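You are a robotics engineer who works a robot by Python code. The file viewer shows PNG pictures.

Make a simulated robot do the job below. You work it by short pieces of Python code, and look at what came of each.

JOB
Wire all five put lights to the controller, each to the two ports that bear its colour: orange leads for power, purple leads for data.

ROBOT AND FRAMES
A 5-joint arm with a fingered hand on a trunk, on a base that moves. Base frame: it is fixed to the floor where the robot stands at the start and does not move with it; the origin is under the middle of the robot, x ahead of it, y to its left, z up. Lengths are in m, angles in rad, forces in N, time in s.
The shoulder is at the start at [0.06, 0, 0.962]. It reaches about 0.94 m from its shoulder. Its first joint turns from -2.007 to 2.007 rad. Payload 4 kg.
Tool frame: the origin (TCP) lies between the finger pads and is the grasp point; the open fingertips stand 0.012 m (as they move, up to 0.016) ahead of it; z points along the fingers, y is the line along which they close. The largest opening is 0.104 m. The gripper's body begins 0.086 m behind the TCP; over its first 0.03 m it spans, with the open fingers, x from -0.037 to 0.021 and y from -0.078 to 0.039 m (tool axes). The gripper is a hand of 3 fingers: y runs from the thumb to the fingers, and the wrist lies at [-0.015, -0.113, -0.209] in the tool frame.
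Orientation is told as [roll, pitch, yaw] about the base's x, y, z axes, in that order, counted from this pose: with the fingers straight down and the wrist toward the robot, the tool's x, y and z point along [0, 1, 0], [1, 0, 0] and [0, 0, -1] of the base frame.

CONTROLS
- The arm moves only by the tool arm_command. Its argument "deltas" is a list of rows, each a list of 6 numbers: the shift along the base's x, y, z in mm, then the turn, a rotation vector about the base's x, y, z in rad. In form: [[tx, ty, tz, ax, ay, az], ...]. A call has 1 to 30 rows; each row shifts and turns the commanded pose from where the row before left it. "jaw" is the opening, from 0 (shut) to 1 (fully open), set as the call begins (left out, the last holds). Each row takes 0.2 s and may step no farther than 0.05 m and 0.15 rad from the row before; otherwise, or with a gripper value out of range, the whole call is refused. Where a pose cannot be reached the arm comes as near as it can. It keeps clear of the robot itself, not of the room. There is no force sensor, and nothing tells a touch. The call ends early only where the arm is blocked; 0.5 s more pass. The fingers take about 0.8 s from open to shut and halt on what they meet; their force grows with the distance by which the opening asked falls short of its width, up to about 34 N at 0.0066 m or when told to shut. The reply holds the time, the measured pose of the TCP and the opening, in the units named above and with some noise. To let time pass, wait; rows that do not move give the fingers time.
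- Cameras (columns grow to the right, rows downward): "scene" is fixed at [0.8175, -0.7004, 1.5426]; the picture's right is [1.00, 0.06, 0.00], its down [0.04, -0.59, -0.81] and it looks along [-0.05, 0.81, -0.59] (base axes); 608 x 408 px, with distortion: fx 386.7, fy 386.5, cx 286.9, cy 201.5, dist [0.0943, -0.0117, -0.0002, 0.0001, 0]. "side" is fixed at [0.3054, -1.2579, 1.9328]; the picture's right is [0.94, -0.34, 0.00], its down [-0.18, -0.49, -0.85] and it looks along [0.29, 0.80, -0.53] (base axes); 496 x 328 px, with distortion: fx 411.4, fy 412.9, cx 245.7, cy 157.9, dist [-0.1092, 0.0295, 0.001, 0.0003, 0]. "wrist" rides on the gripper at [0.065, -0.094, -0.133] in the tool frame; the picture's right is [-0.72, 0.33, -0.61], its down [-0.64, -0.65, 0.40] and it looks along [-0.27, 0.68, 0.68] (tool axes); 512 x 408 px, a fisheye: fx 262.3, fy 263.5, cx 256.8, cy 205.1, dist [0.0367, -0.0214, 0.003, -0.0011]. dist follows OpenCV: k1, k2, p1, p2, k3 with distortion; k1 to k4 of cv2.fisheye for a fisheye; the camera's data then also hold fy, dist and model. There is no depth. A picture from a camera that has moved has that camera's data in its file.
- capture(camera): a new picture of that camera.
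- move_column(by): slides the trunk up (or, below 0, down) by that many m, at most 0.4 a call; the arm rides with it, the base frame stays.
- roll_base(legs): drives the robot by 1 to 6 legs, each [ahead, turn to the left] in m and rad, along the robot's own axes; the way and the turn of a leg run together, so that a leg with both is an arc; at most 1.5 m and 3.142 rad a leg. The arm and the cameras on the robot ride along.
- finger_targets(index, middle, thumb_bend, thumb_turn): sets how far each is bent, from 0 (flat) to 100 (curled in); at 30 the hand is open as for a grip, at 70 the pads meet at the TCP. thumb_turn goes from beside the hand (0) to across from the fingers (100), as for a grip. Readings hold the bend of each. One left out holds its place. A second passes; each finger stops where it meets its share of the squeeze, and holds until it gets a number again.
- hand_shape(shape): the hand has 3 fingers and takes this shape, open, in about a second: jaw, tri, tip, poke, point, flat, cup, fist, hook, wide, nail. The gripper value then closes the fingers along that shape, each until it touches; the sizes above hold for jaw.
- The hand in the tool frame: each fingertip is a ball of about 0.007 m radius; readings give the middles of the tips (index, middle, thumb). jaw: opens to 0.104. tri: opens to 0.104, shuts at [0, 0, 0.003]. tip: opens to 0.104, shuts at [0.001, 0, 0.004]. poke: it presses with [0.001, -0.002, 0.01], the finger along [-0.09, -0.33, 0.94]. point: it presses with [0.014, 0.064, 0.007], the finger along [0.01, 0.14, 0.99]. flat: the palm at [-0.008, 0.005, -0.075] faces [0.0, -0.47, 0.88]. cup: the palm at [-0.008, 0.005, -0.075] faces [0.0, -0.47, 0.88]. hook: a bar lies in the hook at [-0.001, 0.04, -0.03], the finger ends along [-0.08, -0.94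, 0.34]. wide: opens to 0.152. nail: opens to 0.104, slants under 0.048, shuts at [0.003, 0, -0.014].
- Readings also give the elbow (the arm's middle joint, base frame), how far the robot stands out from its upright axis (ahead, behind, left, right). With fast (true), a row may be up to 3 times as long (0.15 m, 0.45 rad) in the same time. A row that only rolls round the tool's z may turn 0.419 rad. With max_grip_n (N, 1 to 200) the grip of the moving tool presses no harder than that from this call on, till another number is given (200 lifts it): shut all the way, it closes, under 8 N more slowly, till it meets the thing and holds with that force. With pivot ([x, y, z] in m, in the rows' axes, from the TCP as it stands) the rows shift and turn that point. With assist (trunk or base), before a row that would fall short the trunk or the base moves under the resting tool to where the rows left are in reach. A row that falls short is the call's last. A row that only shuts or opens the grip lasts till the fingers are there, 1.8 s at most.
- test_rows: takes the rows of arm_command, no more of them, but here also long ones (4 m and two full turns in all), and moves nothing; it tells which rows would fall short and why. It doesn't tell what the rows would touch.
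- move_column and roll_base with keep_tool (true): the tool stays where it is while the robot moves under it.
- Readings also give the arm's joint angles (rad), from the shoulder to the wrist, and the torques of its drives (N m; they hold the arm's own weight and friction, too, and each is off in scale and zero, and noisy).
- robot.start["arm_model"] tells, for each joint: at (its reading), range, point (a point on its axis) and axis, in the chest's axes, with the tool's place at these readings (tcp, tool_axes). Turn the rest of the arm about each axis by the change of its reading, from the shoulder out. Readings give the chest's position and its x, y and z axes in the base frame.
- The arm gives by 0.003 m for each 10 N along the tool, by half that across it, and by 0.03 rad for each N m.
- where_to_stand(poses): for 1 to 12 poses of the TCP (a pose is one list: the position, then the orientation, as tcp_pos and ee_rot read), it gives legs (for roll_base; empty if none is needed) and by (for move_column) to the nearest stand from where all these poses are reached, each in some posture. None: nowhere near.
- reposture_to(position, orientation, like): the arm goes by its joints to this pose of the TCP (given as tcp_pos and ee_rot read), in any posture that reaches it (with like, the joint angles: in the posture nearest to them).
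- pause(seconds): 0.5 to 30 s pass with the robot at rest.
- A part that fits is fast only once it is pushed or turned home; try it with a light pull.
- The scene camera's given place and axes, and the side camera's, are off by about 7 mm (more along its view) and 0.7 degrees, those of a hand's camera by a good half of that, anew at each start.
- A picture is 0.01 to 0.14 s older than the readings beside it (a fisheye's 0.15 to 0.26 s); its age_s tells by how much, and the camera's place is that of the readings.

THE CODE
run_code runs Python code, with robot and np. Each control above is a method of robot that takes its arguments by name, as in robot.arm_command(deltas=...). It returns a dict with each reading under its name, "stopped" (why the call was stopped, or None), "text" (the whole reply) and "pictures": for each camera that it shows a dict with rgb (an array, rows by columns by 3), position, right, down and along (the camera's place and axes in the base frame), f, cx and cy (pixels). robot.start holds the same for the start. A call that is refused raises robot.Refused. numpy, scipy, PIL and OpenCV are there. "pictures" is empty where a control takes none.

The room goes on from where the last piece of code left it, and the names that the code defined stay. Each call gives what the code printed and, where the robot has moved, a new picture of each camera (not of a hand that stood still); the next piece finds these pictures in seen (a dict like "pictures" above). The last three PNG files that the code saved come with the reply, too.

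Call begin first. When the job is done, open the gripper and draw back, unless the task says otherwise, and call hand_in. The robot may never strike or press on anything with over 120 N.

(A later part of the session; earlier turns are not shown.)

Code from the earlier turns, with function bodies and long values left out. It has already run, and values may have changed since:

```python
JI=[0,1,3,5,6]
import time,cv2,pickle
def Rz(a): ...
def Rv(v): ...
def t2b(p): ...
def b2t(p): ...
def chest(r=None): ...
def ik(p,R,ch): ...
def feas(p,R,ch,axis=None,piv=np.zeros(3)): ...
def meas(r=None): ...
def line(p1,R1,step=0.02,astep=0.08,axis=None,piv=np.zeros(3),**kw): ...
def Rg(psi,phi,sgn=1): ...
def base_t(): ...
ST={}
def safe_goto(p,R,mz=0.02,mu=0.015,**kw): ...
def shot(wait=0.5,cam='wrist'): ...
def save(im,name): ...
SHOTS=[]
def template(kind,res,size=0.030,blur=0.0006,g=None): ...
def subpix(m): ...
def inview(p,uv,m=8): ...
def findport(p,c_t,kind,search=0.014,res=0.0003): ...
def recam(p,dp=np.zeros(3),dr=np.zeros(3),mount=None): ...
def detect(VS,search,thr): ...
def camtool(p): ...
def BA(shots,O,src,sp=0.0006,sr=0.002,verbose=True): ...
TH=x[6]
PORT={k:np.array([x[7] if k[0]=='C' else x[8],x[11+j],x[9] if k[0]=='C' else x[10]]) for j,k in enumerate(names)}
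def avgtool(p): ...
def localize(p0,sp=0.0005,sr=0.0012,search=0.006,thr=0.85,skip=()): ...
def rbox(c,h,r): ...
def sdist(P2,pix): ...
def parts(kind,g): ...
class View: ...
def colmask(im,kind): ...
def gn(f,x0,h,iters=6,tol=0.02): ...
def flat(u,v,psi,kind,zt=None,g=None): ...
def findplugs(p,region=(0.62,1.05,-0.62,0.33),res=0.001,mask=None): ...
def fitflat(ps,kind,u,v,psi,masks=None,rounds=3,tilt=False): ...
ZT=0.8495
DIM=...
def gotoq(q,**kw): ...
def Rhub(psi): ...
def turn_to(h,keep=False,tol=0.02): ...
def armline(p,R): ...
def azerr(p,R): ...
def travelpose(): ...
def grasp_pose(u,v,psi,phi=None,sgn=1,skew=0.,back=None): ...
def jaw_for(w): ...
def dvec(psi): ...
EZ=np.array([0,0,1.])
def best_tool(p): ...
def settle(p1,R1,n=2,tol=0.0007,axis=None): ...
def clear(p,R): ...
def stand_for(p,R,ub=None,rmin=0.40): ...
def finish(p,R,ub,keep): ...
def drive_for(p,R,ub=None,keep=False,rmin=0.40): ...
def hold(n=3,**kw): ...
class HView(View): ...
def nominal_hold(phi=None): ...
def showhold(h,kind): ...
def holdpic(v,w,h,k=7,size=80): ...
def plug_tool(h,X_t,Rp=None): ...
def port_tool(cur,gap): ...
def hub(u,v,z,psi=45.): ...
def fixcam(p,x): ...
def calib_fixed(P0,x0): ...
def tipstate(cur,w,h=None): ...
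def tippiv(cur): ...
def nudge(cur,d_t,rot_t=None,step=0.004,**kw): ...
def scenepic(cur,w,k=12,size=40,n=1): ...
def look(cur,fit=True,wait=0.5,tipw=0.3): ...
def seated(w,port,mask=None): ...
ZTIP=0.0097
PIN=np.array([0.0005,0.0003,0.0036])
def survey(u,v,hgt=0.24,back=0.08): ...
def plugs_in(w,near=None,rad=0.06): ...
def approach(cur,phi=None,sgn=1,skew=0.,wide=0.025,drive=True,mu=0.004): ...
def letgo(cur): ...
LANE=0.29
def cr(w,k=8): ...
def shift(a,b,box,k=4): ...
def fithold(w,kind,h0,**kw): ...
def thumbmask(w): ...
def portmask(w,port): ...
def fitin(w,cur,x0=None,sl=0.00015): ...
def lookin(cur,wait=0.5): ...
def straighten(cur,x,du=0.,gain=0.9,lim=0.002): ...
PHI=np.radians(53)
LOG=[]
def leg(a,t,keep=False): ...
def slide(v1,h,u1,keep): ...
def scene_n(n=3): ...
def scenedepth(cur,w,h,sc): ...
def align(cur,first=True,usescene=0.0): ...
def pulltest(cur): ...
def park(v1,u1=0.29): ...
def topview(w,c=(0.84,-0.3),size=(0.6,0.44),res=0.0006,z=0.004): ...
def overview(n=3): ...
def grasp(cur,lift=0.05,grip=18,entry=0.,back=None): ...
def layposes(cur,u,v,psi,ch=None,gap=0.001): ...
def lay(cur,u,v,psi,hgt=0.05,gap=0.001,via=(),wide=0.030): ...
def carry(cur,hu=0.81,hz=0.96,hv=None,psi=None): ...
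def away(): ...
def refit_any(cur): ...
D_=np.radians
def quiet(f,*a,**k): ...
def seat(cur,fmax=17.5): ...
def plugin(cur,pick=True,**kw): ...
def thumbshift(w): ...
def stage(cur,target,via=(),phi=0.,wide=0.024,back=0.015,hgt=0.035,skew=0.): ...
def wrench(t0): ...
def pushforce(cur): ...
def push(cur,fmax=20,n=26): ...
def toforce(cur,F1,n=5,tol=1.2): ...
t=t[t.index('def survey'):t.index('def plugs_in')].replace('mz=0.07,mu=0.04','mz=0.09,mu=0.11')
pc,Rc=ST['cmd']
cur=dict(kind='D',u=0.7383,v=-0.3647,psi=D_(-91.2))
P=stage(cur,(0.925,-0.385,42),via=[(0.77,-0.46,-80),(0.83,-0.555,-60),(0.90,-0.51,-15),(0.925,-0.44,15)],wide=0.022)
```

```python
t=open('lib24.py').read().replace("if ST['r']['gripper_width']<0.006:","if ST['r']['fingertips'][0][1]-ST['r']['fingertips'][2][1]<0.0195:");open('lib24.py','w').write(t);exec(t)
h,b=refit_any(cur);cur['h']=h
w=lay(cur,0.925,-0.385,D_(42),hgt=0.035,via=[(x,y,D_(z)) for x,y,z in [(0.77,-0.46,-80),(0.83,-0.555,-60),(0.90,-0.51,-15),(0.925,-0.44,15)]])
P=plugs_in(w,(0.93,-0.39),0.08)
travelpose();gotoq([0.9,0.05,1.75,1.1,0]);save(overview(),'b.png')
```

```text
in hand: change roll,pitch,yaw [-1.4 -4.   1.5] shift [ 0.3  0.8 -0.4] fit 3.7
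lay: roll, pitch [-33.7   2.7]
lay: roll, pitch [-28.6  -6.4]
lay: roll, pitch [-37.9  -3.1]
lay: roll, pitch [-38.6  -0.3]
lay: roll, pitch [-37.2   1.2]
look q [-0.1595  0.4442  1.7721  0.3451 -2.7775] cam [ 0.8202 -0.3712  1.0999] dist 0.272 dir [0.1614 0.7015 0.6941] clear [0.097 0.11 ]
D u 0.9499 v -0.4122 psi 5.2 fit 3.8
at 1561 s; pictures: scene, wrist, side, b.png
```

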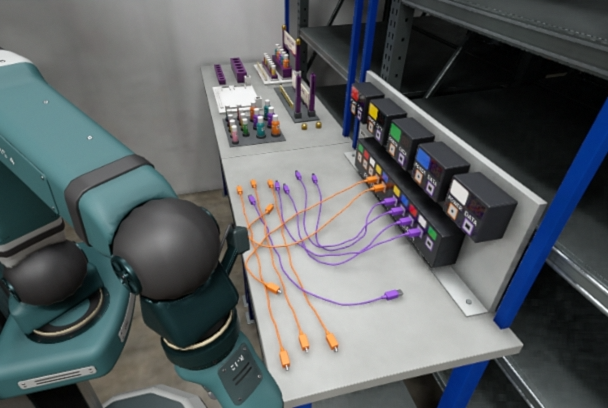

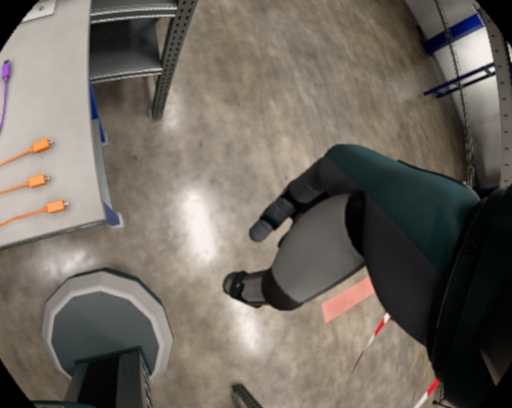

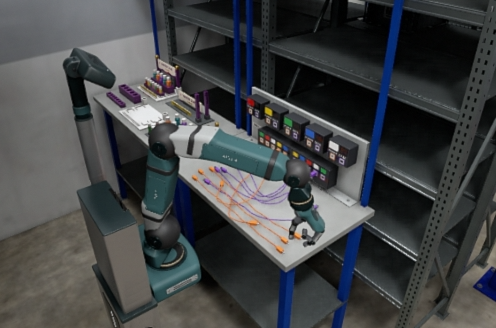

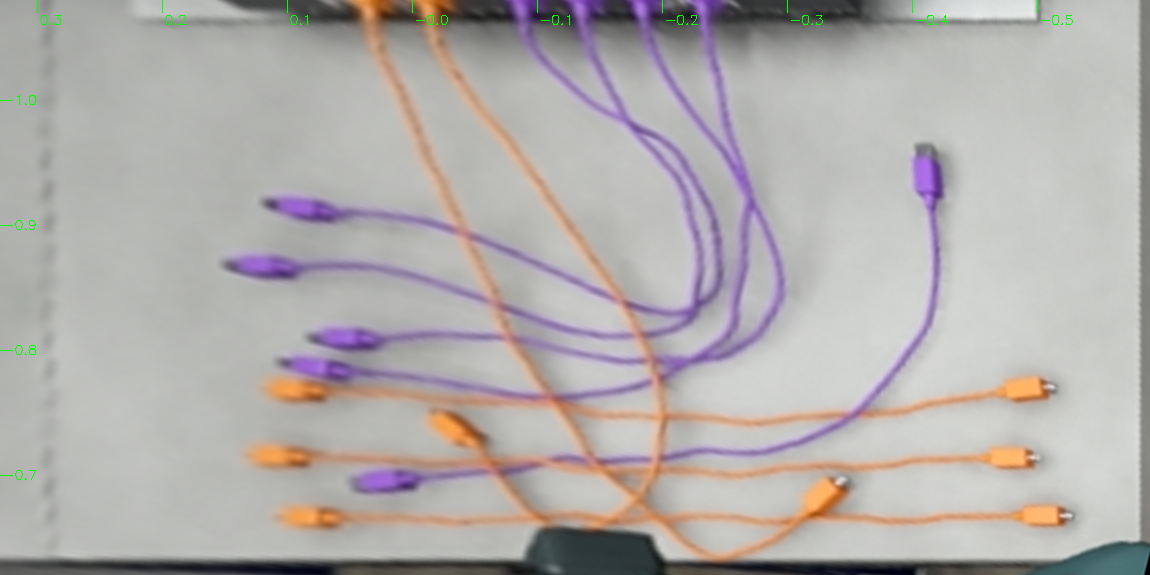

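```python
gotoq([0.2,0.05,1.75,1.1,0.8])
cur=dict(P[0]);cur['port']='Cg_D';plugin(cur,hu=0.85,hv=-0.36)
```

```text
stand [ 0.2835 -0.007  -0.0361] wanted 0.290 -0.007 az err deg 0.17
hover fit [ 0.9498 -0.4125  0.0826] psi 4.7 e 3.7 moved mm [-0.1 -0.3]
before closing: off mm [1.  0.  2.9] [-0.8  0.1  0.6] w 0.0254 tq [-0.27, -19.45, -6.66, -1.07, 0.0]
held width 0.0081 [[0.0021, 0.0123, 0.0041], [-0.0078, -0.0026, -0.0577], [-0.0001, -0.0106, 0.0036]]
hold shoulder [ 1.67 -2.33 -2.83] tip [13.63 -2.23 -3.87] roll,pitch,yaw [0.8 5.  0.5] fit 3.4
hub 0.85 -0.215 stand from -0.01 to 0.21
stand [0.2946 0.2192 0.0259] wanted 0.292 0.215 az err deg 0.08
hold shoulder [ 2.37 -1.34 -1.89] tip [14.35 -0.98 -2.37] roll,pitch,yaw [0
scene depth shift -1.75 mm n 64 rms 3.3 [81.  2.]
tip [-3.59 -0.16  0.07] ang [ 0.2 -1.5  1.3] | by 
  1.42 [-1.9 -2.2 2. ] -0.1N | 2.29 [-1.9 -1.5 3.4] 1.6N | 3.32 [-2.4 -2.  3.1] 2.3N | 4.33 [-2.5 -0.8 4.3] 5.3N | 5.67 [ 0. -1.5 1.8] 1.3N | 5.69 [ 1. -0.8 1.3] 3.5N | 6.50 [ 0.9 -0.8 0.8] 4.8N | 6.71 [ 1.5 -0.5 1.3] 6.4N | 7.18 [1.7 0.5 1.8] 8.3N | 7.82 [1.1 1.8 2.4] 9.5N | 10.33 [1.4 2.6 1.5] 8.6N | 11.10 [2.1 2.5 0.4] 8.6N | 11.70 [1.7 2.8 0.9] 10.6N | 12.54 [-1.1 1.2 1.3] 12.7N | 12.34 [-1.4 0.2 0.5] 15.2N
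push ends: ok True force [15.2  1.1  1.5] [[0.003, 0.0116, 0.0032], [-0.0085, -0.0031, -0.0597], [0.0, -0.0119, 0.0027]]
ymid-thumb 2.37 thumb -0.74 | hold shoul
depth 12.10 off [ 0.   -0.01] ang [ 1.2 -1.1 -2.5] F -3.9 fi ... pull -3.1 N holds True
Cg_D shoulder off mm [-0.4  -0.01  0.01] deg [ 2.6 -0.7 -2.5] fit 3.5
at 1665 s; pictures: scene, wrist, side, a.png
```

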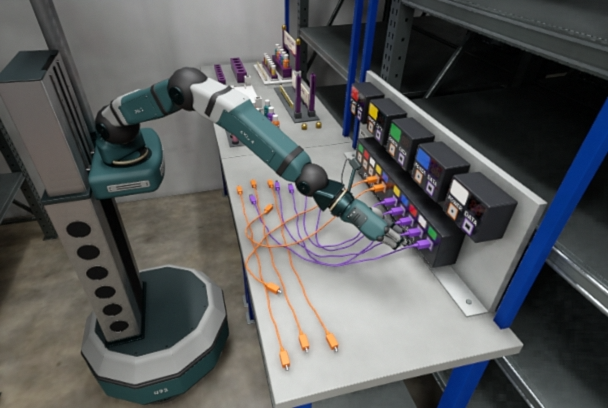

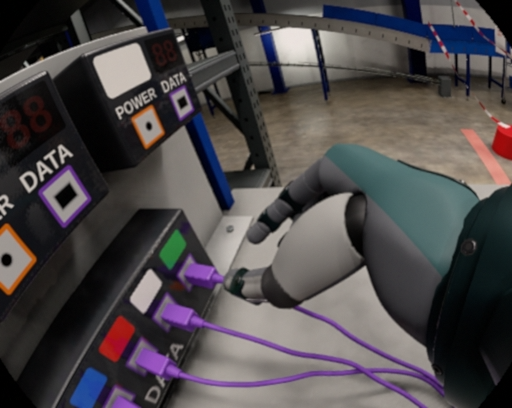

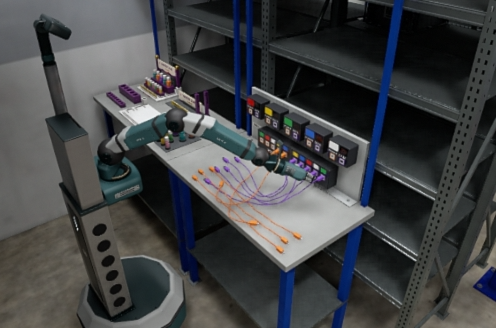

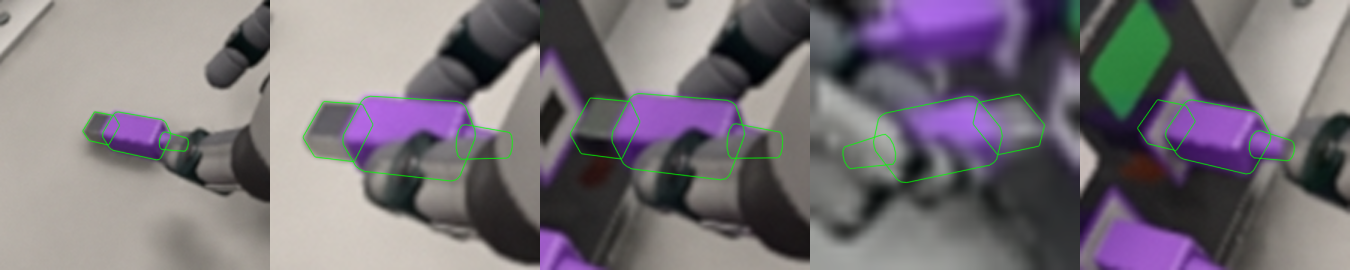

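```python
away();travelpose();gotoq([-0.4,0.05,1.75,1.1,1.0]);save(overview(),'b.png')
w=survey(0.78,0.04,hgt=0.26);P=plugs_in(w);save(topview(w,(0.82,0.0),(0.46,0.40),0.0005),'a.png')
```

```text
look q [0.5905 0.001  2.2518 1.0588 1.1097] cam [0.707  0.0666 1.1179] dist 0.279 dir [0.4118 0.6525 0.6361] clear [0.09  0.247]
P u 0.7669 v 0.1062 psi 89.7 fit 4.3
P u 0.7445 v -0.0243 psi 46.9 fit 3.9
P u 0.7143 v 0.1196 psi 89.9 fit 4.2
P u 0.6654 v 0.0947 psi 90.3 fit 3.4
D u 0.9102 v 0.0936 psi 83.6 fit 4.0
D u 0.8641 v 0.1274 psi 90.7 fit 3.6
D u 0.8235 v 0.0619 psi 86.6 fit 3.6
D u 0.7865 v 0.0849 psi 81.7 fit 4.7
D u 0.6960 v 0.0339 psi 94.8 fit 3.9
at 1681 s; pictures: scene, wrist, side, b.png, a.png
```

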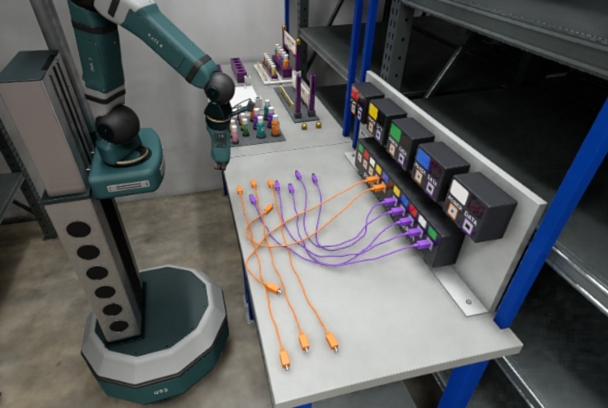

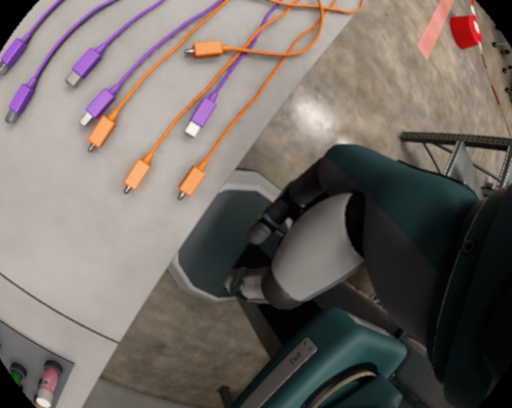

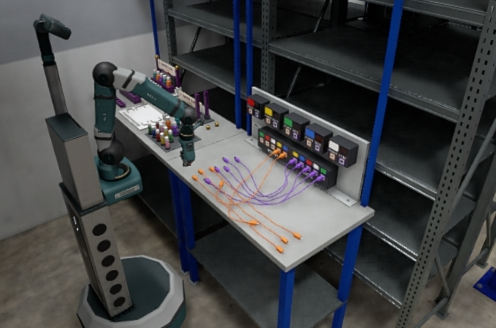

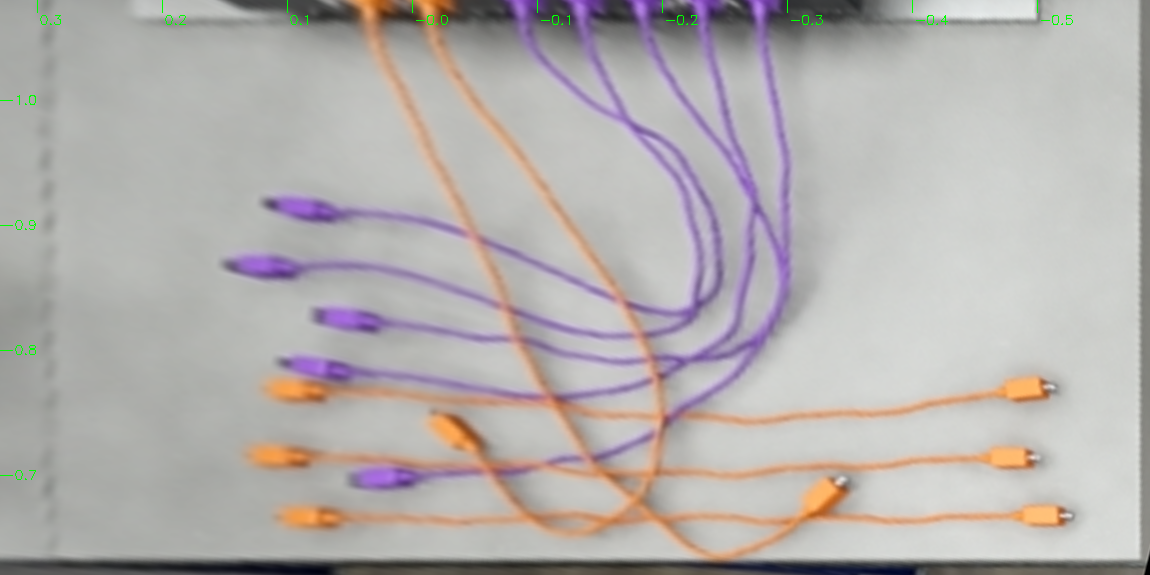

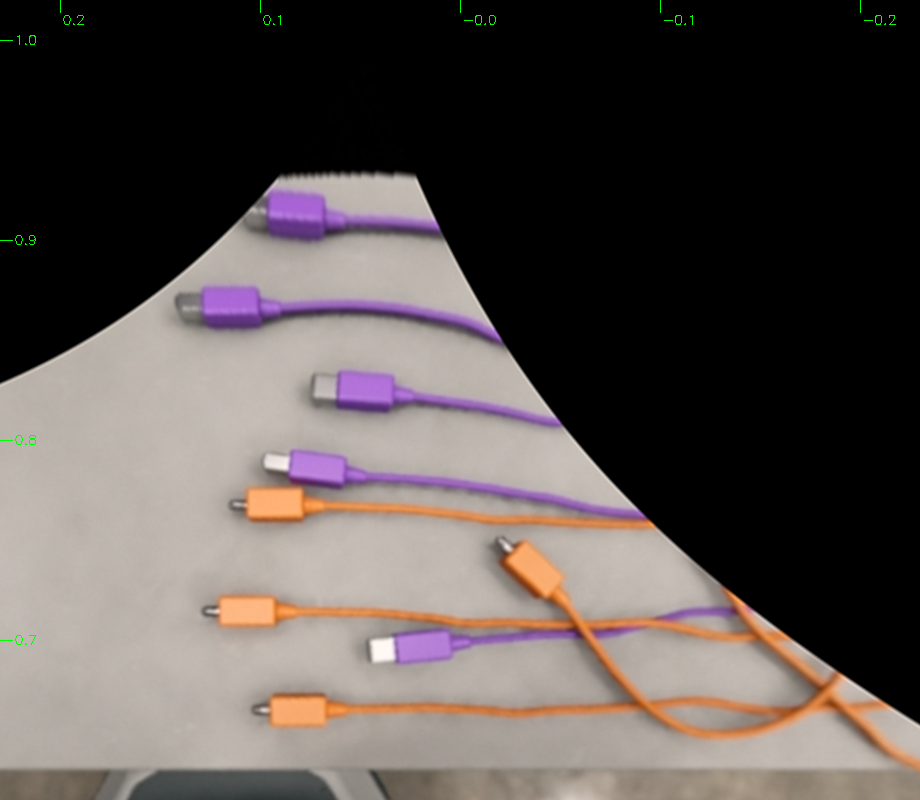

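```python
cur=dict(kind='P',u=0.7669,v=0.1062,psi=D_(89.7),port='Cw_P')
a=approach(cur,wide=0.022);b=grasp(cur,entry=0.020,back=0.015);save(np.hstack([a,b]),'a.png')
```

```text
stand [ 0.2852 -0.4067 -0.0191] wanted 0.290 -0.406 az err deg 0.07
hover fit [0.7667 0.1056 1.5803] psi 90.5 e 4.1 moved mm [-0.2 -0.6]
before closing: off mm [-1.5 -0.   1.8] [0.4 0.9 1.7] w 0.023 tq [0.13, -16.72, -4.97, -0.57, -0.04]
held width 0.0129 [[0.0021, 0.0108, 0.0045], [-0.009, -0.0022, -0.0589], [0.0015, -0.0146, 0.002]]
hold shoulder [-1.24  0.8   1.57] tip [7.56 0.88 1.84] roll,pitch,yaw [-2.  -1.7  0.5] fit 3.8
at 1714 s; pictures: scene, wrist, side, a.png
```

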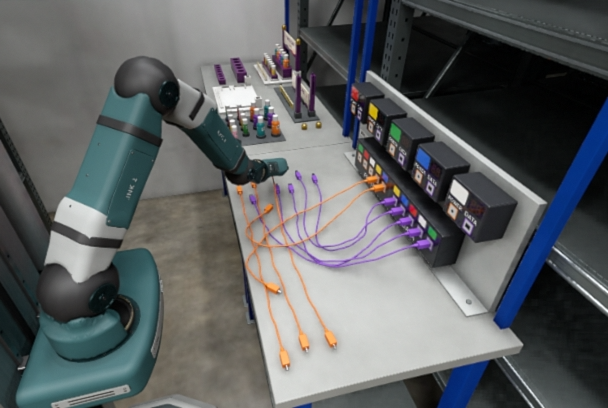

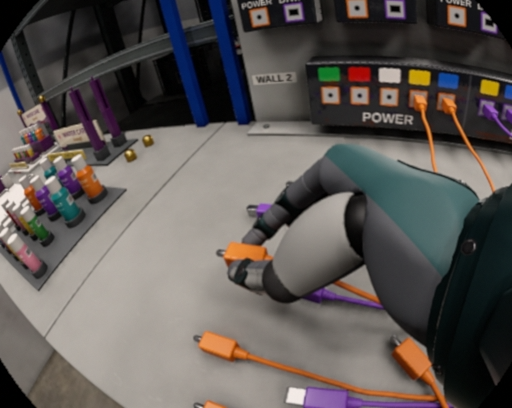

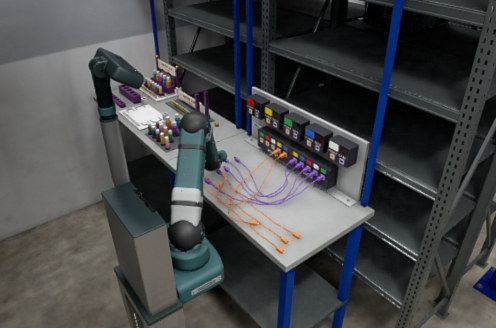

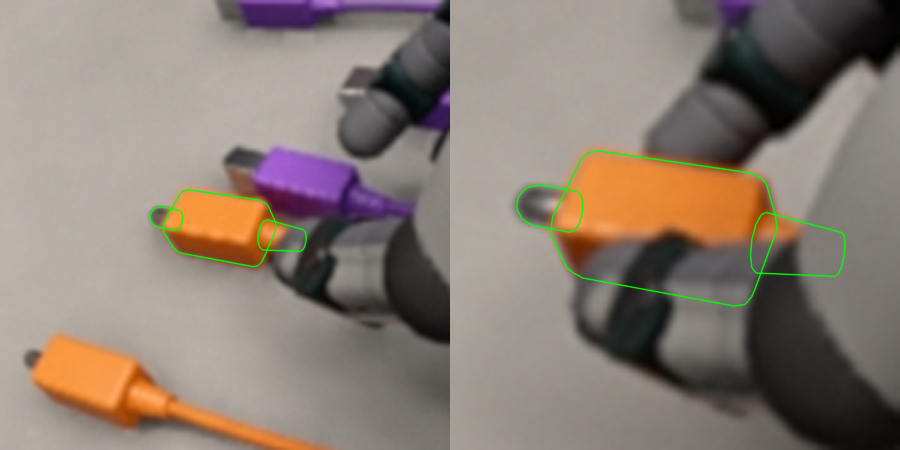

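```python
plugin(cur,pick=False,hu=0.78,hz=0.95)
```

```text
hub 0.78 0.069 stand from -0.41 to 0.54
stand [0.3313 0.5076 0.2469] wanted 0.321 0.544 az err deg 0.72
hold shoulder [-0.31  0.4   6.41] tip [8.01 0.45 9.28] roll,pitch,yaw [ -0.
scene depth shift 0.75 mm n 47 rms 11.0 [90.  7.]
tip [-2.56 -0.12  0.46] ang [ 9.9 -1.5  2.5] | by 
depth 0.17 off [-0.06  0.03] ang [11.3 -3.5  4. ] F 0.3 fit 3.5 | ymid-thumb 3.71 thumb -3.40 | hold shoulder [0.1  0.08 5.71] tip [8.31 0.37 8.87] roll,pitch,yaw [  0.3 -21.    2. ] w 0.0117
depth 0.81 off [-0.05  0.02] ang [12.6 -4.2  2.2] F 1.5 fit 3.4 | ymid-thumb 3.74 thumb -3.05 | hold shoulder [ 0.05 -0.73  5.71] tip [ 8.2  -0.71  9.02] roll,pitch,yaw [  1.7 -22.1   0.2] w 0.0122
depth 1.14 off [-0.05  0.03] ang [12.3 -2.3  1.7] F 0.5 fit 3.4 | ymid-thumb 4.42 thumb -2.97 | hold shoulder [ 0.47 -1.67  4.11] tip [ 8.72 -1.75  7.16] roll,pitch,yaw [  1.6 -20.3  -0.5] w 0.0105
depth 1.13 off [-0.05  0.02] ang [12.4 -2.1  2.6] F 1.9 fit 3.6 | ymid-thumb 3.61 thumb -2.21 | hold shoulder [-0.47 -1.39  4.43] tip [ 7.8  -1.33  7.43] roll,pitch,yaw [  1.4 -19.9   0.4] w 0.0112
depth 2.08 off [-0.05  0.02] ang [12.9 -1.5  2.6] F 2.7 fit 3.4 | ymid-thumb 3.71 thumb -1.83 | hold shoulder [-0.29 -1.84  4.06] tip [ 8.01 -1.79  6.98] roll,pitch,yaw [  1.8 -19.4   0.4] w 0.0109
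depth 2.43 off [-0.06  0.03] ang [13.1 -0.8  2.8] F 3.9 fit 3.7 | ymid-thumb 3.74 thumb -1.84 | hold shoulder [-0.38 -1.79  3.75] tip [ 7.95 -1.71  6.56] roll,pitch,yaw [  2.  -18.6   0.6] w 0.0109
depth 3.51 off [-0.07  0.03] ang [13.3  0.2  3.8] F 5.6 fit 3.9 | ymid-thumb 3.94 thumb -1.61 | hold shoulder [-0.37 -1.96  2.91] tip [ 8.02 -1.74  5.55] roll,pitch,yaw [  1.7 -17.5   1.5] w 0.0109
depth 3.92 off [-0.07  0.03] ang [13.4  0.7  3.9] F 6.9 fit 3.7 | ymid-thumb 3.79 thumb -1.68 | hold shoulder [-0.6  -1.73  3.01] tip [ 7.81 -1.49  5.59] roll,pitch,yaw [  1.8 -17.    1.6] w 0.0109
depth 4.01 off [-0.07  0.03] ang [13.4  0.1  2.9] F 6.2 fit 3.9 | ymid-thumb 3.95 thumb -1.62 | hold shoulder [-0.53 -2.19  3.12] tip [ 7.86 -2.11  5.8 ] roll,pitch,yaw [  2.2 -17.7   0.6] w 0.0109
depth 4.48 off [-0.08  0.04] ang [13.2  0.5  3.4] F 8.5 fit 3.9 | ymid-thumb 3.78 thumb -1.63 | hold shoulder [-0.9  -1.93  3.07] tip [ 7.51 -1.78  5.68] roll,pitch,yaw [  1.7 -17.2   1. ] w 0.0109

Traceback (most recent call last):
  File "code87", line 2, in <module>
    plugin(cur,pick=False,hu=0.78,hz=0.95)
    ~~~~~~^^^^^^^^^^^^^^^^^^^^^^^^^^^^^^^^
Stop: line out of range [0.9872 1.2355 0.4754 0.716  1.0561] 0.692
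at 1828 s; pictures: scene, wrist, side
```

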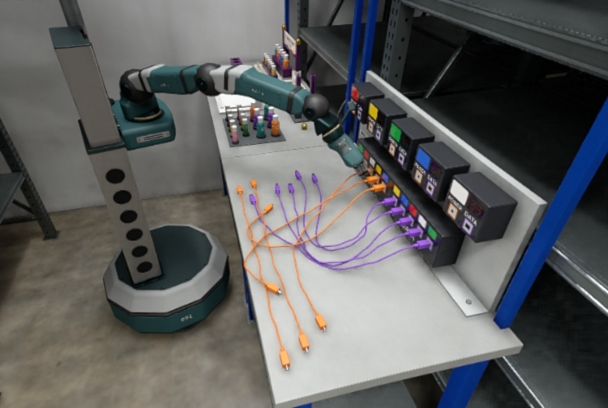

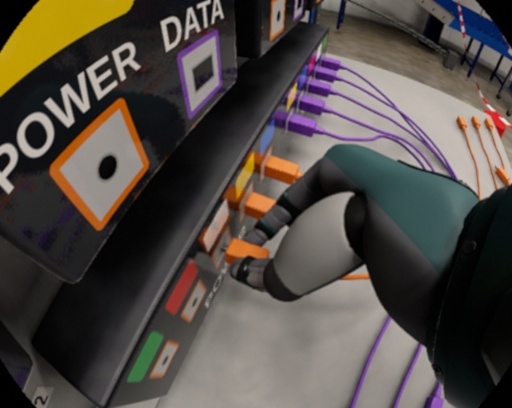

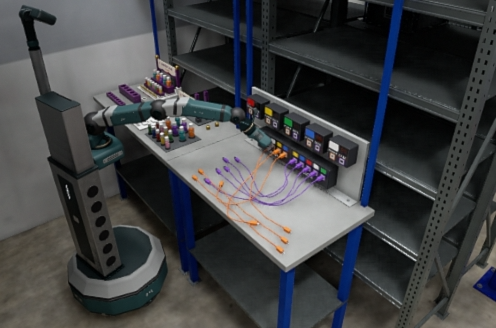

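```python
nudge(cur,[-0.012,0,0],step=0.002);nudge(cur,[-0.02,0,0.002],step=0.005)
cur['near']=False;w,h,v,tip,ang=look(cur);print(showhold(h,'P'));save(holdpic(v,w,h,k=5,size=90)[:,:450],'a.png');cur['h']=h
for l in LOG[-14:]: print(l)
p,R=port_tool(cur,0);print(stand_for(p,R),np.degrees(armline(p,R)[1]),clear(p,R))
```

```text
tip [-22.34   5.21   5.73] ang [ 8.9 -2.6 -0.2] | by hand [-23.47   4.13   1.73] | fit 3.5 n5 lag [ 1.1  1.1 -0.7] tq [-0.39, -23.99, -8.92, -0.77, 0.02] w 0.0128
shoulder [-0.75  0.25  6.48] tip [ 7.47 -0.06  9.62] roll,pitch,yaw [ -0.4 -20.9  -2.2]
(np.float64(0.439), 0, True, array([ 0.2855, -0.4071,  1.5629]), array([0.2905, 0.0228, 1.5579]))
(np.float64(0.009), 0, True, array([0.2905, 0.0228, 1.5579]), array([0.2911, 0.0371, 1.5569]))
(0, np.float64(-3.054), True, array([0.2911, 0.0371, 1.5569]), array([ 0.2929,  0.0337, -1.5261]))
(np.float64(-0.511), 0, True, array([ 0.2929,  0.0337, -1.5261]), array([ 0.2779,  0.451 , -1.5301]))
(np.float64(-0.093), 0, True, array([ 0.2779,  0.451 , -1.5301]), array([ 0.2716,  0.5062, -1.5281]))
(np.float64(-0.038), 0, True, array([ 0.2716,  0.5062, -1.5281]), array([ 0.2721,  0.5139, -1.5331]))
(0, np.float64(1.751), True, array([ 0.2721,  0.5139, -1.5331]), array([ 0.2716,  0.5095, -0.2301]))
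(0, np.float64(0.474), True, array([ 0.2716,  0.5095, -0.2301]), array([ 0.2711,  0.5141, -0.0891]))
(0, np.float64(0.333), True, array([ 0.2711,  0.5141, -0.0891]), array([ 0.2731,  0.5112, -0.0571]))
(np.float64(0.055), 0, True, array([ 0.2731,  0.5112, -0.0571]), array([ 0.3296,  0.5063, -0.0581]))
(0, np.float64(0.302), True, array([ 0.3296,  0.5063, -0.0581]), array([0.3302, 0.5081, 0.2459]))
(np.float64(0.004), 0, True, array([0.3302, 0.5081, 0.2459]), array([0.3277, 0.51  , 0.2479]))
(-0.06, 0, True, array([0.3277, 0.51  , 0.2479]), array([0.2827, 0.4979, 0.2449]))
(np.float64(0.052), 0, True, array([0.2827, 0.4979, 0.2449]), array([0.3313, 0.5076, 0.2469]))
(np.float64(0.355), np.float64(0.7084407760431307)) -52.13217470445206 (np.float64(0.06664035539375923), np.float64(0.015452363500485409))
at 1832 s; pictures: scene, wrist, side, a.png
```

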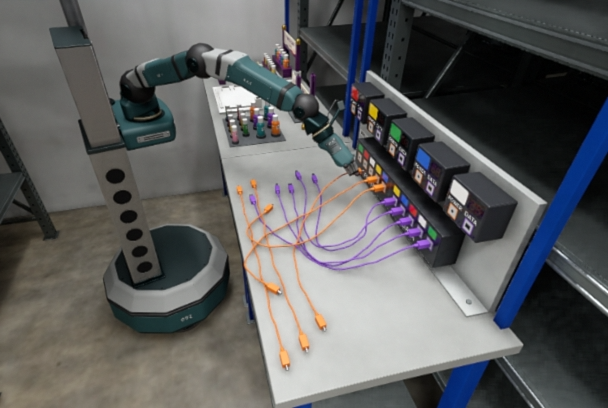

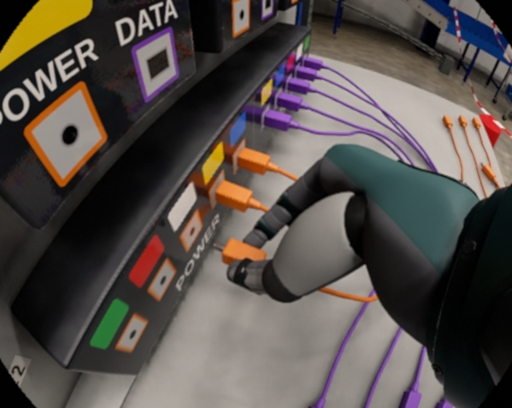

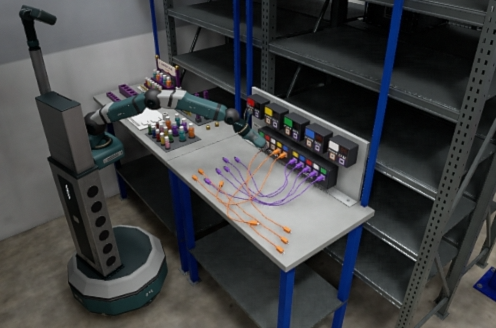

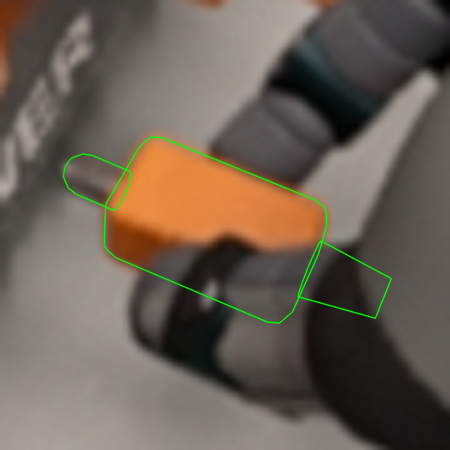

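```python
lib=r'''
def relevel(cur,u,v):
    R=Rg(0.,PHI);p=t2b([u,v,ZT+ZTIP+0.0008])-R@PIN;p,R=feas(p,R,chest(),axis=EZ,piv=PIN)
    safe_goto(p+0.035*EZ,R,step=0.015,astep=0.06,mu=0.008);line(p+0.004*EZ,R,step=0.004);pc,Rc=ST['cmd'];line(pc-(meas()[0]-p)*[0,0,1],Rc,step=0.002);hold(1)
    pc,Rc=ST['cmd'];line(pc+0.045*EZ,Rc,step=0.008)
    w=localize(shot());SHOTS.pop();h,e,v,sd=fithold(w,cur['kind'],nominal_hold(),sy=0.0001,sp=0.003);cur['h']=h;print('hold',showhold(h,cur['kind']),'fit %.1f'%e)
    return holdpic(v,w,h,k=5,size=90)[:,:450]
'''
open('lib33.py','w').write(lib);exec(lib)
a=relevel(cur,0.985,0.02);save(a,'a.png');print(np.degrees(azerr(*port_tool(cur,0))),ik(*feas(*port_tool(cur,-0.012),chest()),chest()))
```

```text
hold shoulder [-0.16 -1.07  4.54] tip [ 8.44 -1.83  6.23] roll,pitch,yaw [  1.2 -11.   -5.1] fit 4.0
0.6307200261537353 (array([0.9891, 1.075 , 0.9005, 0.2293, 0.9879]), np.float64(0.6573790218747559))
at 1840 s; pictures: scene, wrist, side, a.png
```

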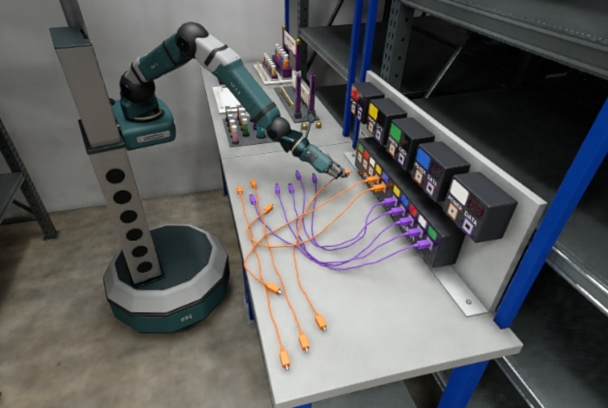

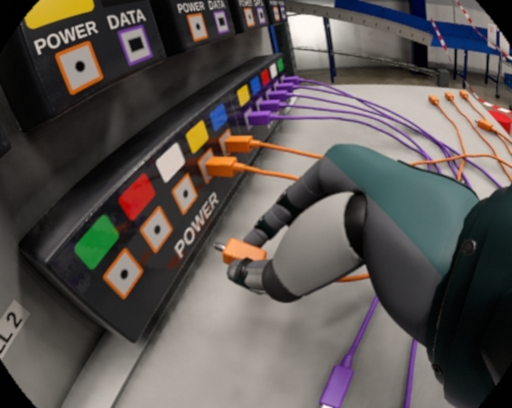

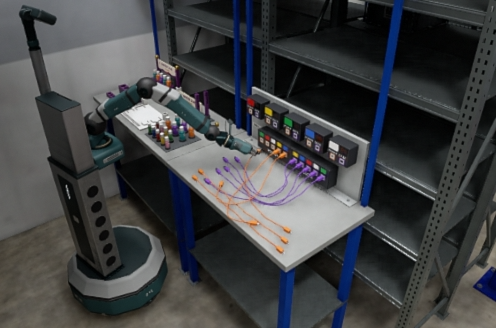

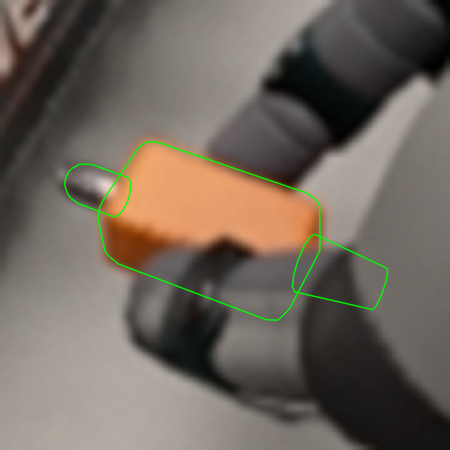

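```python
t=open('lib33.py').read().replace("step=0.002);hold(1)","step=0.002);hold(3,jaw=jaw_for(0.018));hold(3,jaw=0.0,grip=18)").replace("ZTIP+0.0008","ZTIP+0.0003");open('lib33.py','w').write(t);exec(t)
a=relevel(cur,0.985,0.02);save(a,'a.png');print(ST['r']['fingertips'],np.degrees(azerr(*port_tool(cur,0))),ik(*feas(*port_tool(cur,-0.012),chest()),chest()))
```

```text
hold shoulder [ 0.57 -0.02 -0.54] tip [ 9.36  0.24 -0.81] roll,pitch,yaw [-1.2  1.7  1.7] fit 3.6
[[0.0014, 0.0117, 0.0038], [-0.0076, -0.0034, -0.0591], [-0.0004, -0.0126, 0.0031]] 1.042771970560715 (array([ 0.9898,  1.0331,  1.0826, -0.0503,  1.1975]), np.float64(0.6333188547476659))
at 1848 s; pictures: scene, wrist, side, a.png
```

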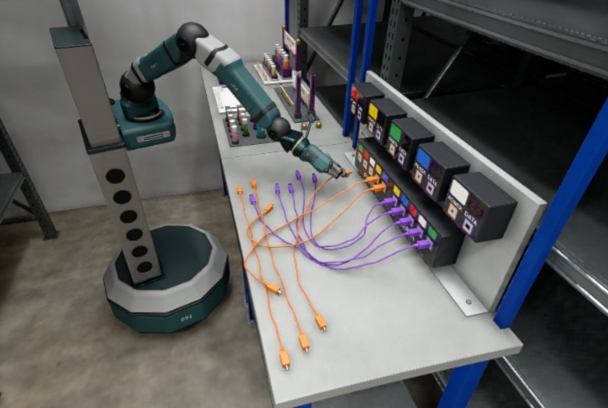

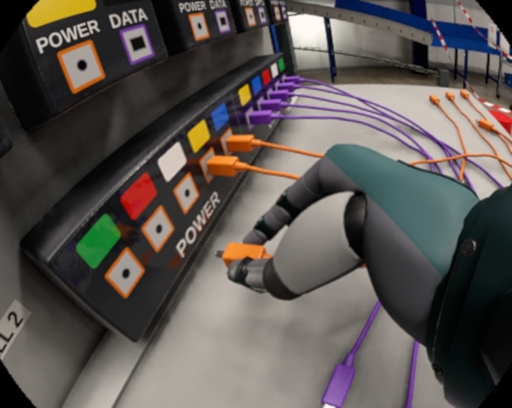

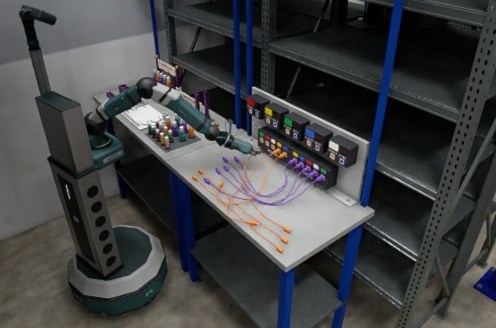

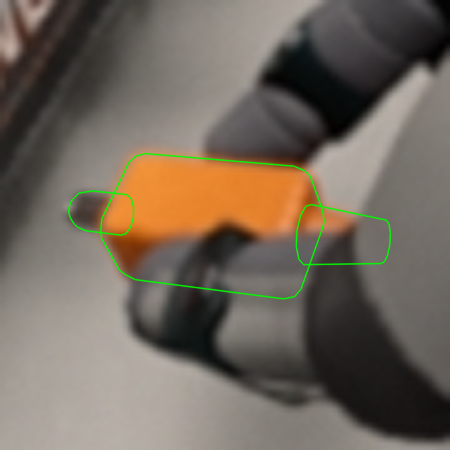

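```python
t=open('lib22.py').read();t=t[t.index('def align'):t.index('def push(')]
t=t.replace("    w,h,v,tip,ang=look(cur);cur['h']=h\n    nudge(cur,np.array([-0.012","""    w,h,v,tip,ang=look(cur);cur['h']=h
    if np.abs(ang[1:]).max()>4:
        for k in range(2): w,h,v,tip,ang=look(cur);cur['h']=h
    if np.abs(ang[1:]).max()>8: save(holdpic(v,w,h,k=5,size=90)[:,:450],'fail.png');raise Stop('plug has turned in the pinch: '+showhold(h,kind))
    nudge(cur,np.array([-0.012""")
lib=t+r'''
def hubmove(u,v):
    p,R=ST['cmd'];c=b2t(p);line(t2b([u,v,c[2]]),R,step=0.015)
def carry(cur,hu=0.81,hz=0.95,hv=None,psi=None,RM=0.60):
    """base goes along the lane under the resting hand; the hand is shifted between legs so that the reach stays short"""
    p,R=port_tool(cur,0.0);ub,v1=stand_for(p,R);v0=base_t()[1]
    if hv is None: hv=PORT[cur['port']][1]
    if psi is None: psi=np.clip(np.degrees(cur['psi'])/2,0,45)
    def near(va,vb):
        for u in np.arange(hu,0.69,-0.01):
            s_=np.sqrt(max(RM**2-(u-LANE)**2,0));lo,hi=max(va,vb)-s_-0.035,min(va,vb)+s_+0.035
            if lo<=hi and (u<0.765 or lo-0.05<=hv<=hi+0.05): return u,float(np.clip(hv,lo,hi))
        return 0.70,(va+vb)/2
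    if abs(v1-v0)<0.025:
        if abs(azerr(p,R))>np.radians(0.45): hub(*near(v0,v1),hz,psi);finish(p,R,ub,True)
        return
    vm=None
    u_,v_=near(v0,v1)
    if not(max(v0,v1)<v_+0.12 or min(v0,v1)>v_-0.12) or abs(v1-v0)>0.6: vm=np.clip(hv,min(v0,v1)+0.1,max(v0,v1)-0.1);vm=np.clip(vm,max(v0,v1)-0.5,min(v0,v1)+0.5)
    if vm is None:
        print('hub %.2f %.2f stand %.2f -> %.2f'%(u_,v_,v0,v1));hub(u_,v_,hz,psi);drive_for(p,R,keep=True);return
    h=np.pi/2 if v0<v1 else -np.pi/2;sg=np.sign(h)
    ua,va=near(v0,vm);ub_,vb=near(vm,v1)
    va=np.clip(va,vm-0.12,vm+0.12);vb=np.clip(vb,vm-0.12,vm+0.12)
    print('hubs %.2f %.2f, %.2f %.2f stand %.2f -> %.2f -> %.2f'%(ua,va,ub_,vb,v0,vm,v1))
    hub(ua,va,hz,psi);b=base_t()
    if b[0]>LANE+0.015: leg((LANE-b[0])/np.cos(b[2]),0,True)
    slide(vm,h,LANE,True);turn_to(0.,True,tol=0.3);hubmove(ub_,vb);slide(v1,-h,LANE,True);finish(p,R,ub,True)
    print('stand',base_t(),'wanted %.3f %.3f'%(ub,v1),'az err deg %.2f'%np.degrees(azerr(p,R)))
def plugin(cur,pick=True,move=True,**kw):
    ims=[]
    if pick:
        ims.append(approach(cur));ims.append(grasp(cur));save(np.hstack(ims),'a.png')
    if move: carry(cur,**kw)
    a,t=quiet(align,cur);L=t.strip().split('\n');print('\n'.join(l[:95] for l in L if not l.startswith('tip')));print(L[-1][:50]);ims.append(a)
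    if abs(cur['s'])>0.0035 or np.abs(cur['tip'][1:]).max()>0.0009: save(np.hstack(ims),'a.png');print('CHECK before pushing');return
    b=seat(cur)
    if b is not None: ims.append(b)
    im=np.hstack(ims);save(cv2.resize(im,None,fx=0.6,fy=0.6,interpolation=cv2.INTER_AREA),'a.png')
'''
open('lib34.py','w').write(lib);exec(lib)
pc,Rc=ST['cmd'];line(pc+t2b([-0.03,0,0.03]),Rc)
plugin(cur,pick=False,move=False)
```

```text
hold shoulder [ 0.63 -0.09  0.9 ] tip [9.42 0.38 0.94] roll,pitch,yaw [-1.3 -0.2  3.1] thumb -1
scene depth shift -0.25 mm n 45 rms 6.3 [122.  10.]
tip [-3.44  0.14  0.43] ang [ 2.8 -0.6  1.3] | by 
  0.82 [ 4. -1.8 2.3] 1.7N | 1.79 [ 4.6 -0.3 1.9] 3.0N | 2.91 [1.3 4.3 4.5] 2.6N | 2.98 [0.6 2.5 1.8] 3.7N | 3.57 [3.3 1.6 0.4] 5.6N | 4.45 [4.3 2.6 0.5] 9.6N | 4.66 [ 4.5 3.3 -0. ] 11.2N | 7.32 [ 5.6 1.6 -0.1] 9.5N | 9.01 [6.2 0.2 0.3] 9.4N | 9.25 [6.6 0.9 1.3] 11.3N
push ends: ok True force [11.3  1.5 -0.6] [[0.0039, 0.0125, 0.0032], [-0.0082, -0.0014, -0.0596], [0.0034, -0.0124, 0.0023]]
ymid-thumb 3.55 thumb -2.42 | hold shoul
depth 7.61 off [-0.04  0.03] ang [ 8.6 -3.5 -3.4] F -5.2 fit ... pull -2.9 N holds True
Cw_P shoulder off mm [-1.69 -0.08  0.07] deg [ 8.  -3.2 -2.7] fit 4.1
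at 1877 s; pictures: scene, wrist, side, a.png
```

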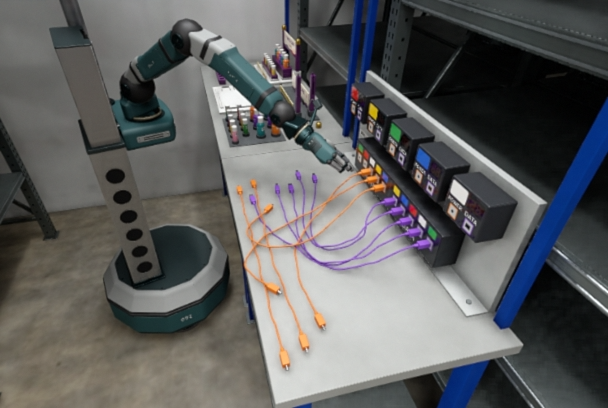

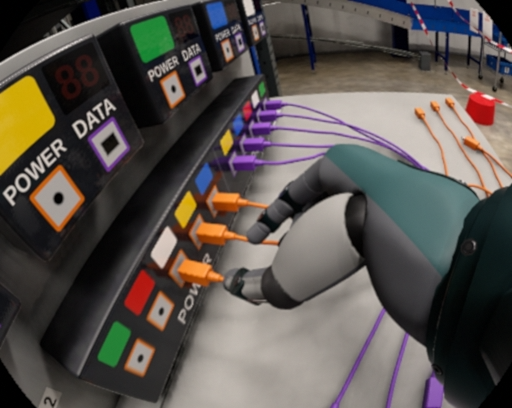

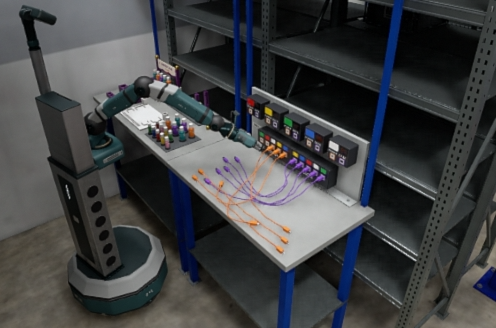

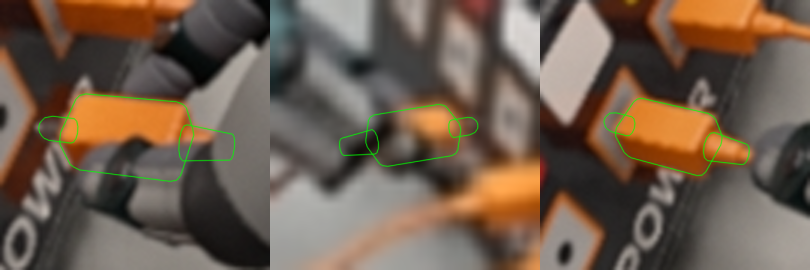

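```python
lib=r'''
def presshome(cur,F1=13.):
    for i in range(8):
        F=wrench(cur['t0'])
        if F[0]>F1-0.7: break
        rel=np.sign(F[1:])*np.maximum(np.abs(F[1:])-1.5,0)
        nudge(cur,[np.clip((F1-F[0])*0.0004,0.0008,0.003),*(-np.clip(rel*0.0002,-0.0008,0.0008))],step=0.002)
    w,x,v=lookin(cur);toforce(cur,2.0,n=4);return x[0]
def pulltest(cur):
    F=toforce(cur,0.5,n=4,tol=1.0)
    for i in range(6):
        if F<-2.0: break
        nudge(cur,[-0.001,0,0]);F=pushforce(cur)
    w,x,v=lookin(cur);ok=F<-1.8 and x[0]>DIM[cur['kind']]['T']-0.002
    d=presshome(cur) if ok else 0
    print('pull %.1f N at depth %.1f holds'%(F,x[0]*1000),ok,'; home at %.1f'%(d*1000));return ok
def repress(port,roll=0.,gap=0.001):
    c=dict(kind=port[-1],port=port,h=nominal_hold(),near=True);h=c['h'];c['h']=(h[0]+h[1]@[0,0,0.002],h[1])
    p,R=plug_tool(c['h'],PORT[port]-[gap,0,0],Rz(TH)@Rv([roll,0,0]));p,R=feas(p,R,chest(),axis=Rz(TH)@np.diag([1,.15,.15])@Rz(-TH),piv=PIN)
    safe_goto(p+t2b([-0.04,0,0.035]),R,jaw=jaw_for(0.025),step=0.015,mu=0.004);line(p+t2b([-0.008,0,0.02]),R,step=0.01)
    w=localize(shot());SHOTS.pop();lag=w['tool2'][0]-ST['cmd'][0]
    line(p-lag,R,step=0.005);c['t0']=np.array(ST['r']['joint torques'])[JI];hold(3,jaw=0.0,grip=18)
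    c['x']=np.r_[DIM[port[-1]]['T']-gap,0,0,roll,0,0];lookin(c);presshome(c);return letgo(c)
'''
open('lib35.py','w').write(lib);exec(lib)
save(repress('Cw_P',D_(5),0.0012),'a.png')
```

```text
depth 7.61 off [-0.07  0.06] ang [ 4.5 -0.5  0.1] F -1.7 fit 3.7 | ymid-thumb 2.93 thumb -3.24 | hold shoulder [-0.08  0.32  2.11] tip [8.72 0.41 2.26] roll,pitch,yaw [ 1.6 -1.   0.6] w 0.011
depth 8.71 off [-0.08  0.06] ang [4.3 1.3 4.5] F 12.0 fit 4.0 | ymid-thumb 2.84 thumb -2.94 | hold shoulder [-1.56  1.25  1.44] tip [7.2  2.04 1.3 ] roll,pitch,yaw [0.8 0.9 5.1] w 0.01
Cw_P shoulder off mm [-0.43 -0.15  0.1 ] deg [4.4 0.6 0.5] fit 4.4
at 1892 s; pictures: scene, wrist, side, a.png
```

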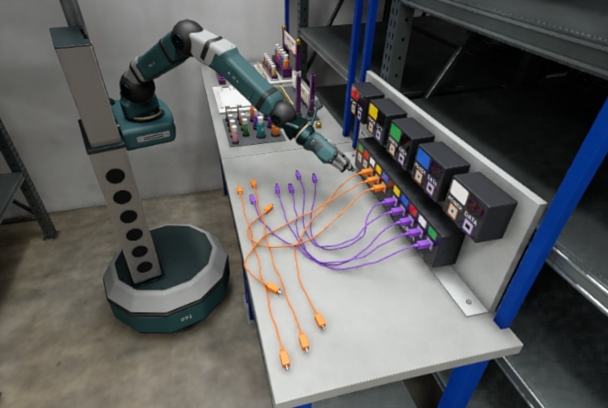

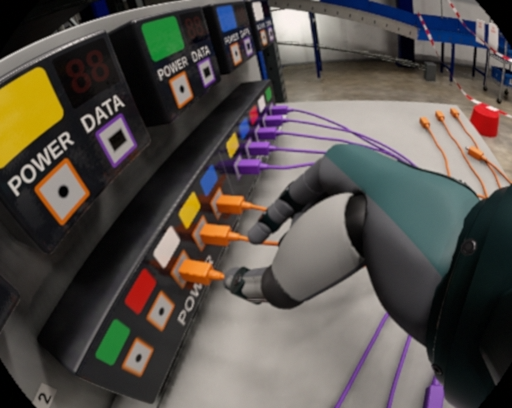

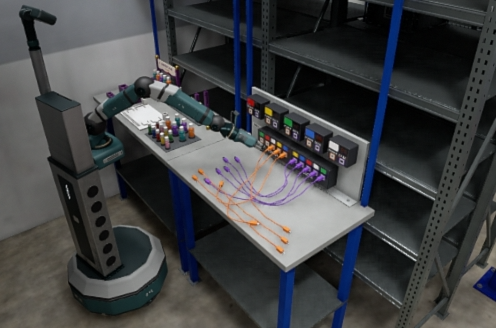

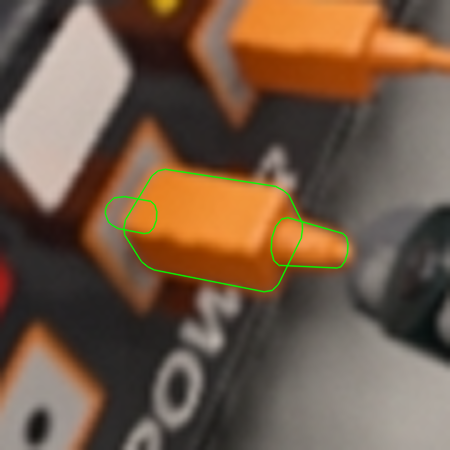

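```python
ims=[]
for port in ('Cy_P','Cb_P'):
    away();drive_for(*plug_tool(nominal_hold(),PORT[port]));ims.append(repress(port,D_(3),0.0006))
save(np.hstack(ims),'a.png')
away();travelpose();gotoq([-0.4,0.05,1.75,1.1,1.0]);save(overview(),'b.png')
```

```text
stand [ 0.3185  0.5075 -0.0771] wanted 0.322 0.501 az err deg -0.29
depth 8.18 off [-0.07  0.07] ang [ 3.3 -0.9  1.3] F -0.9 fit 3.6 | ymid-thumb 2.55 thumb -2.57 | hold shoulder [-0.24  0.41  2.91] tip [8.55 0.73 3.05] roll,pitch,yaw [ 2.1 -0.9  2.1] w 0.0085
depth 8.58 off [-0.09  0.08] ang [1.9 1.5 5.8] F 13.7 fit 4.0 | ymid-thumb 2.51 thumb -2.42 | hold shoulder [-2.31  1.35  1.29] tip [6.43 2.35 1.07] roll,pitch,yaw [0.5 1.4 6.5] w 0.0085
Cy_P shoulder off mm [-0.51 -0.17  0.12] deg [2.8 0.9 1.9] fit 4.5
stand [ 0.3213  0.4619 -0.0071] wanted 0.322 0.458 az err deg 0.13
depth 8.63 off [-0.07  0.07] ang [2.2 0.1 3.5] F 0.4 fit 4.0 | ymid-thumb 2.88 thumb -3.08 | hold shoulder [1.02 1.29 1.8 ] tip [9.79 1.94 1.82] roll,pitch,yaw [ 0.6 -0.1  4.2] w 0.0084
depth 8.79 off [-0.1   0.09] ang [2.3 0.9 4.8] F 13.6 fit 3.9 | ymid-thumb 2.67 thumb -3.00 | hold shoulder [-0.79  1.64  1.36] tip [7.97 2.48 1.26] roll,pitch,yaw [0.2 0.6 5.5] w 0.0084
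Cb_P shoulder off mm [-0.39 -0.13  0.1 ] deg [ 4.7  0.6 -0.3] fit 4.4
at 1966 s; pictures: scene, wrist, side, a.png, b.png
```

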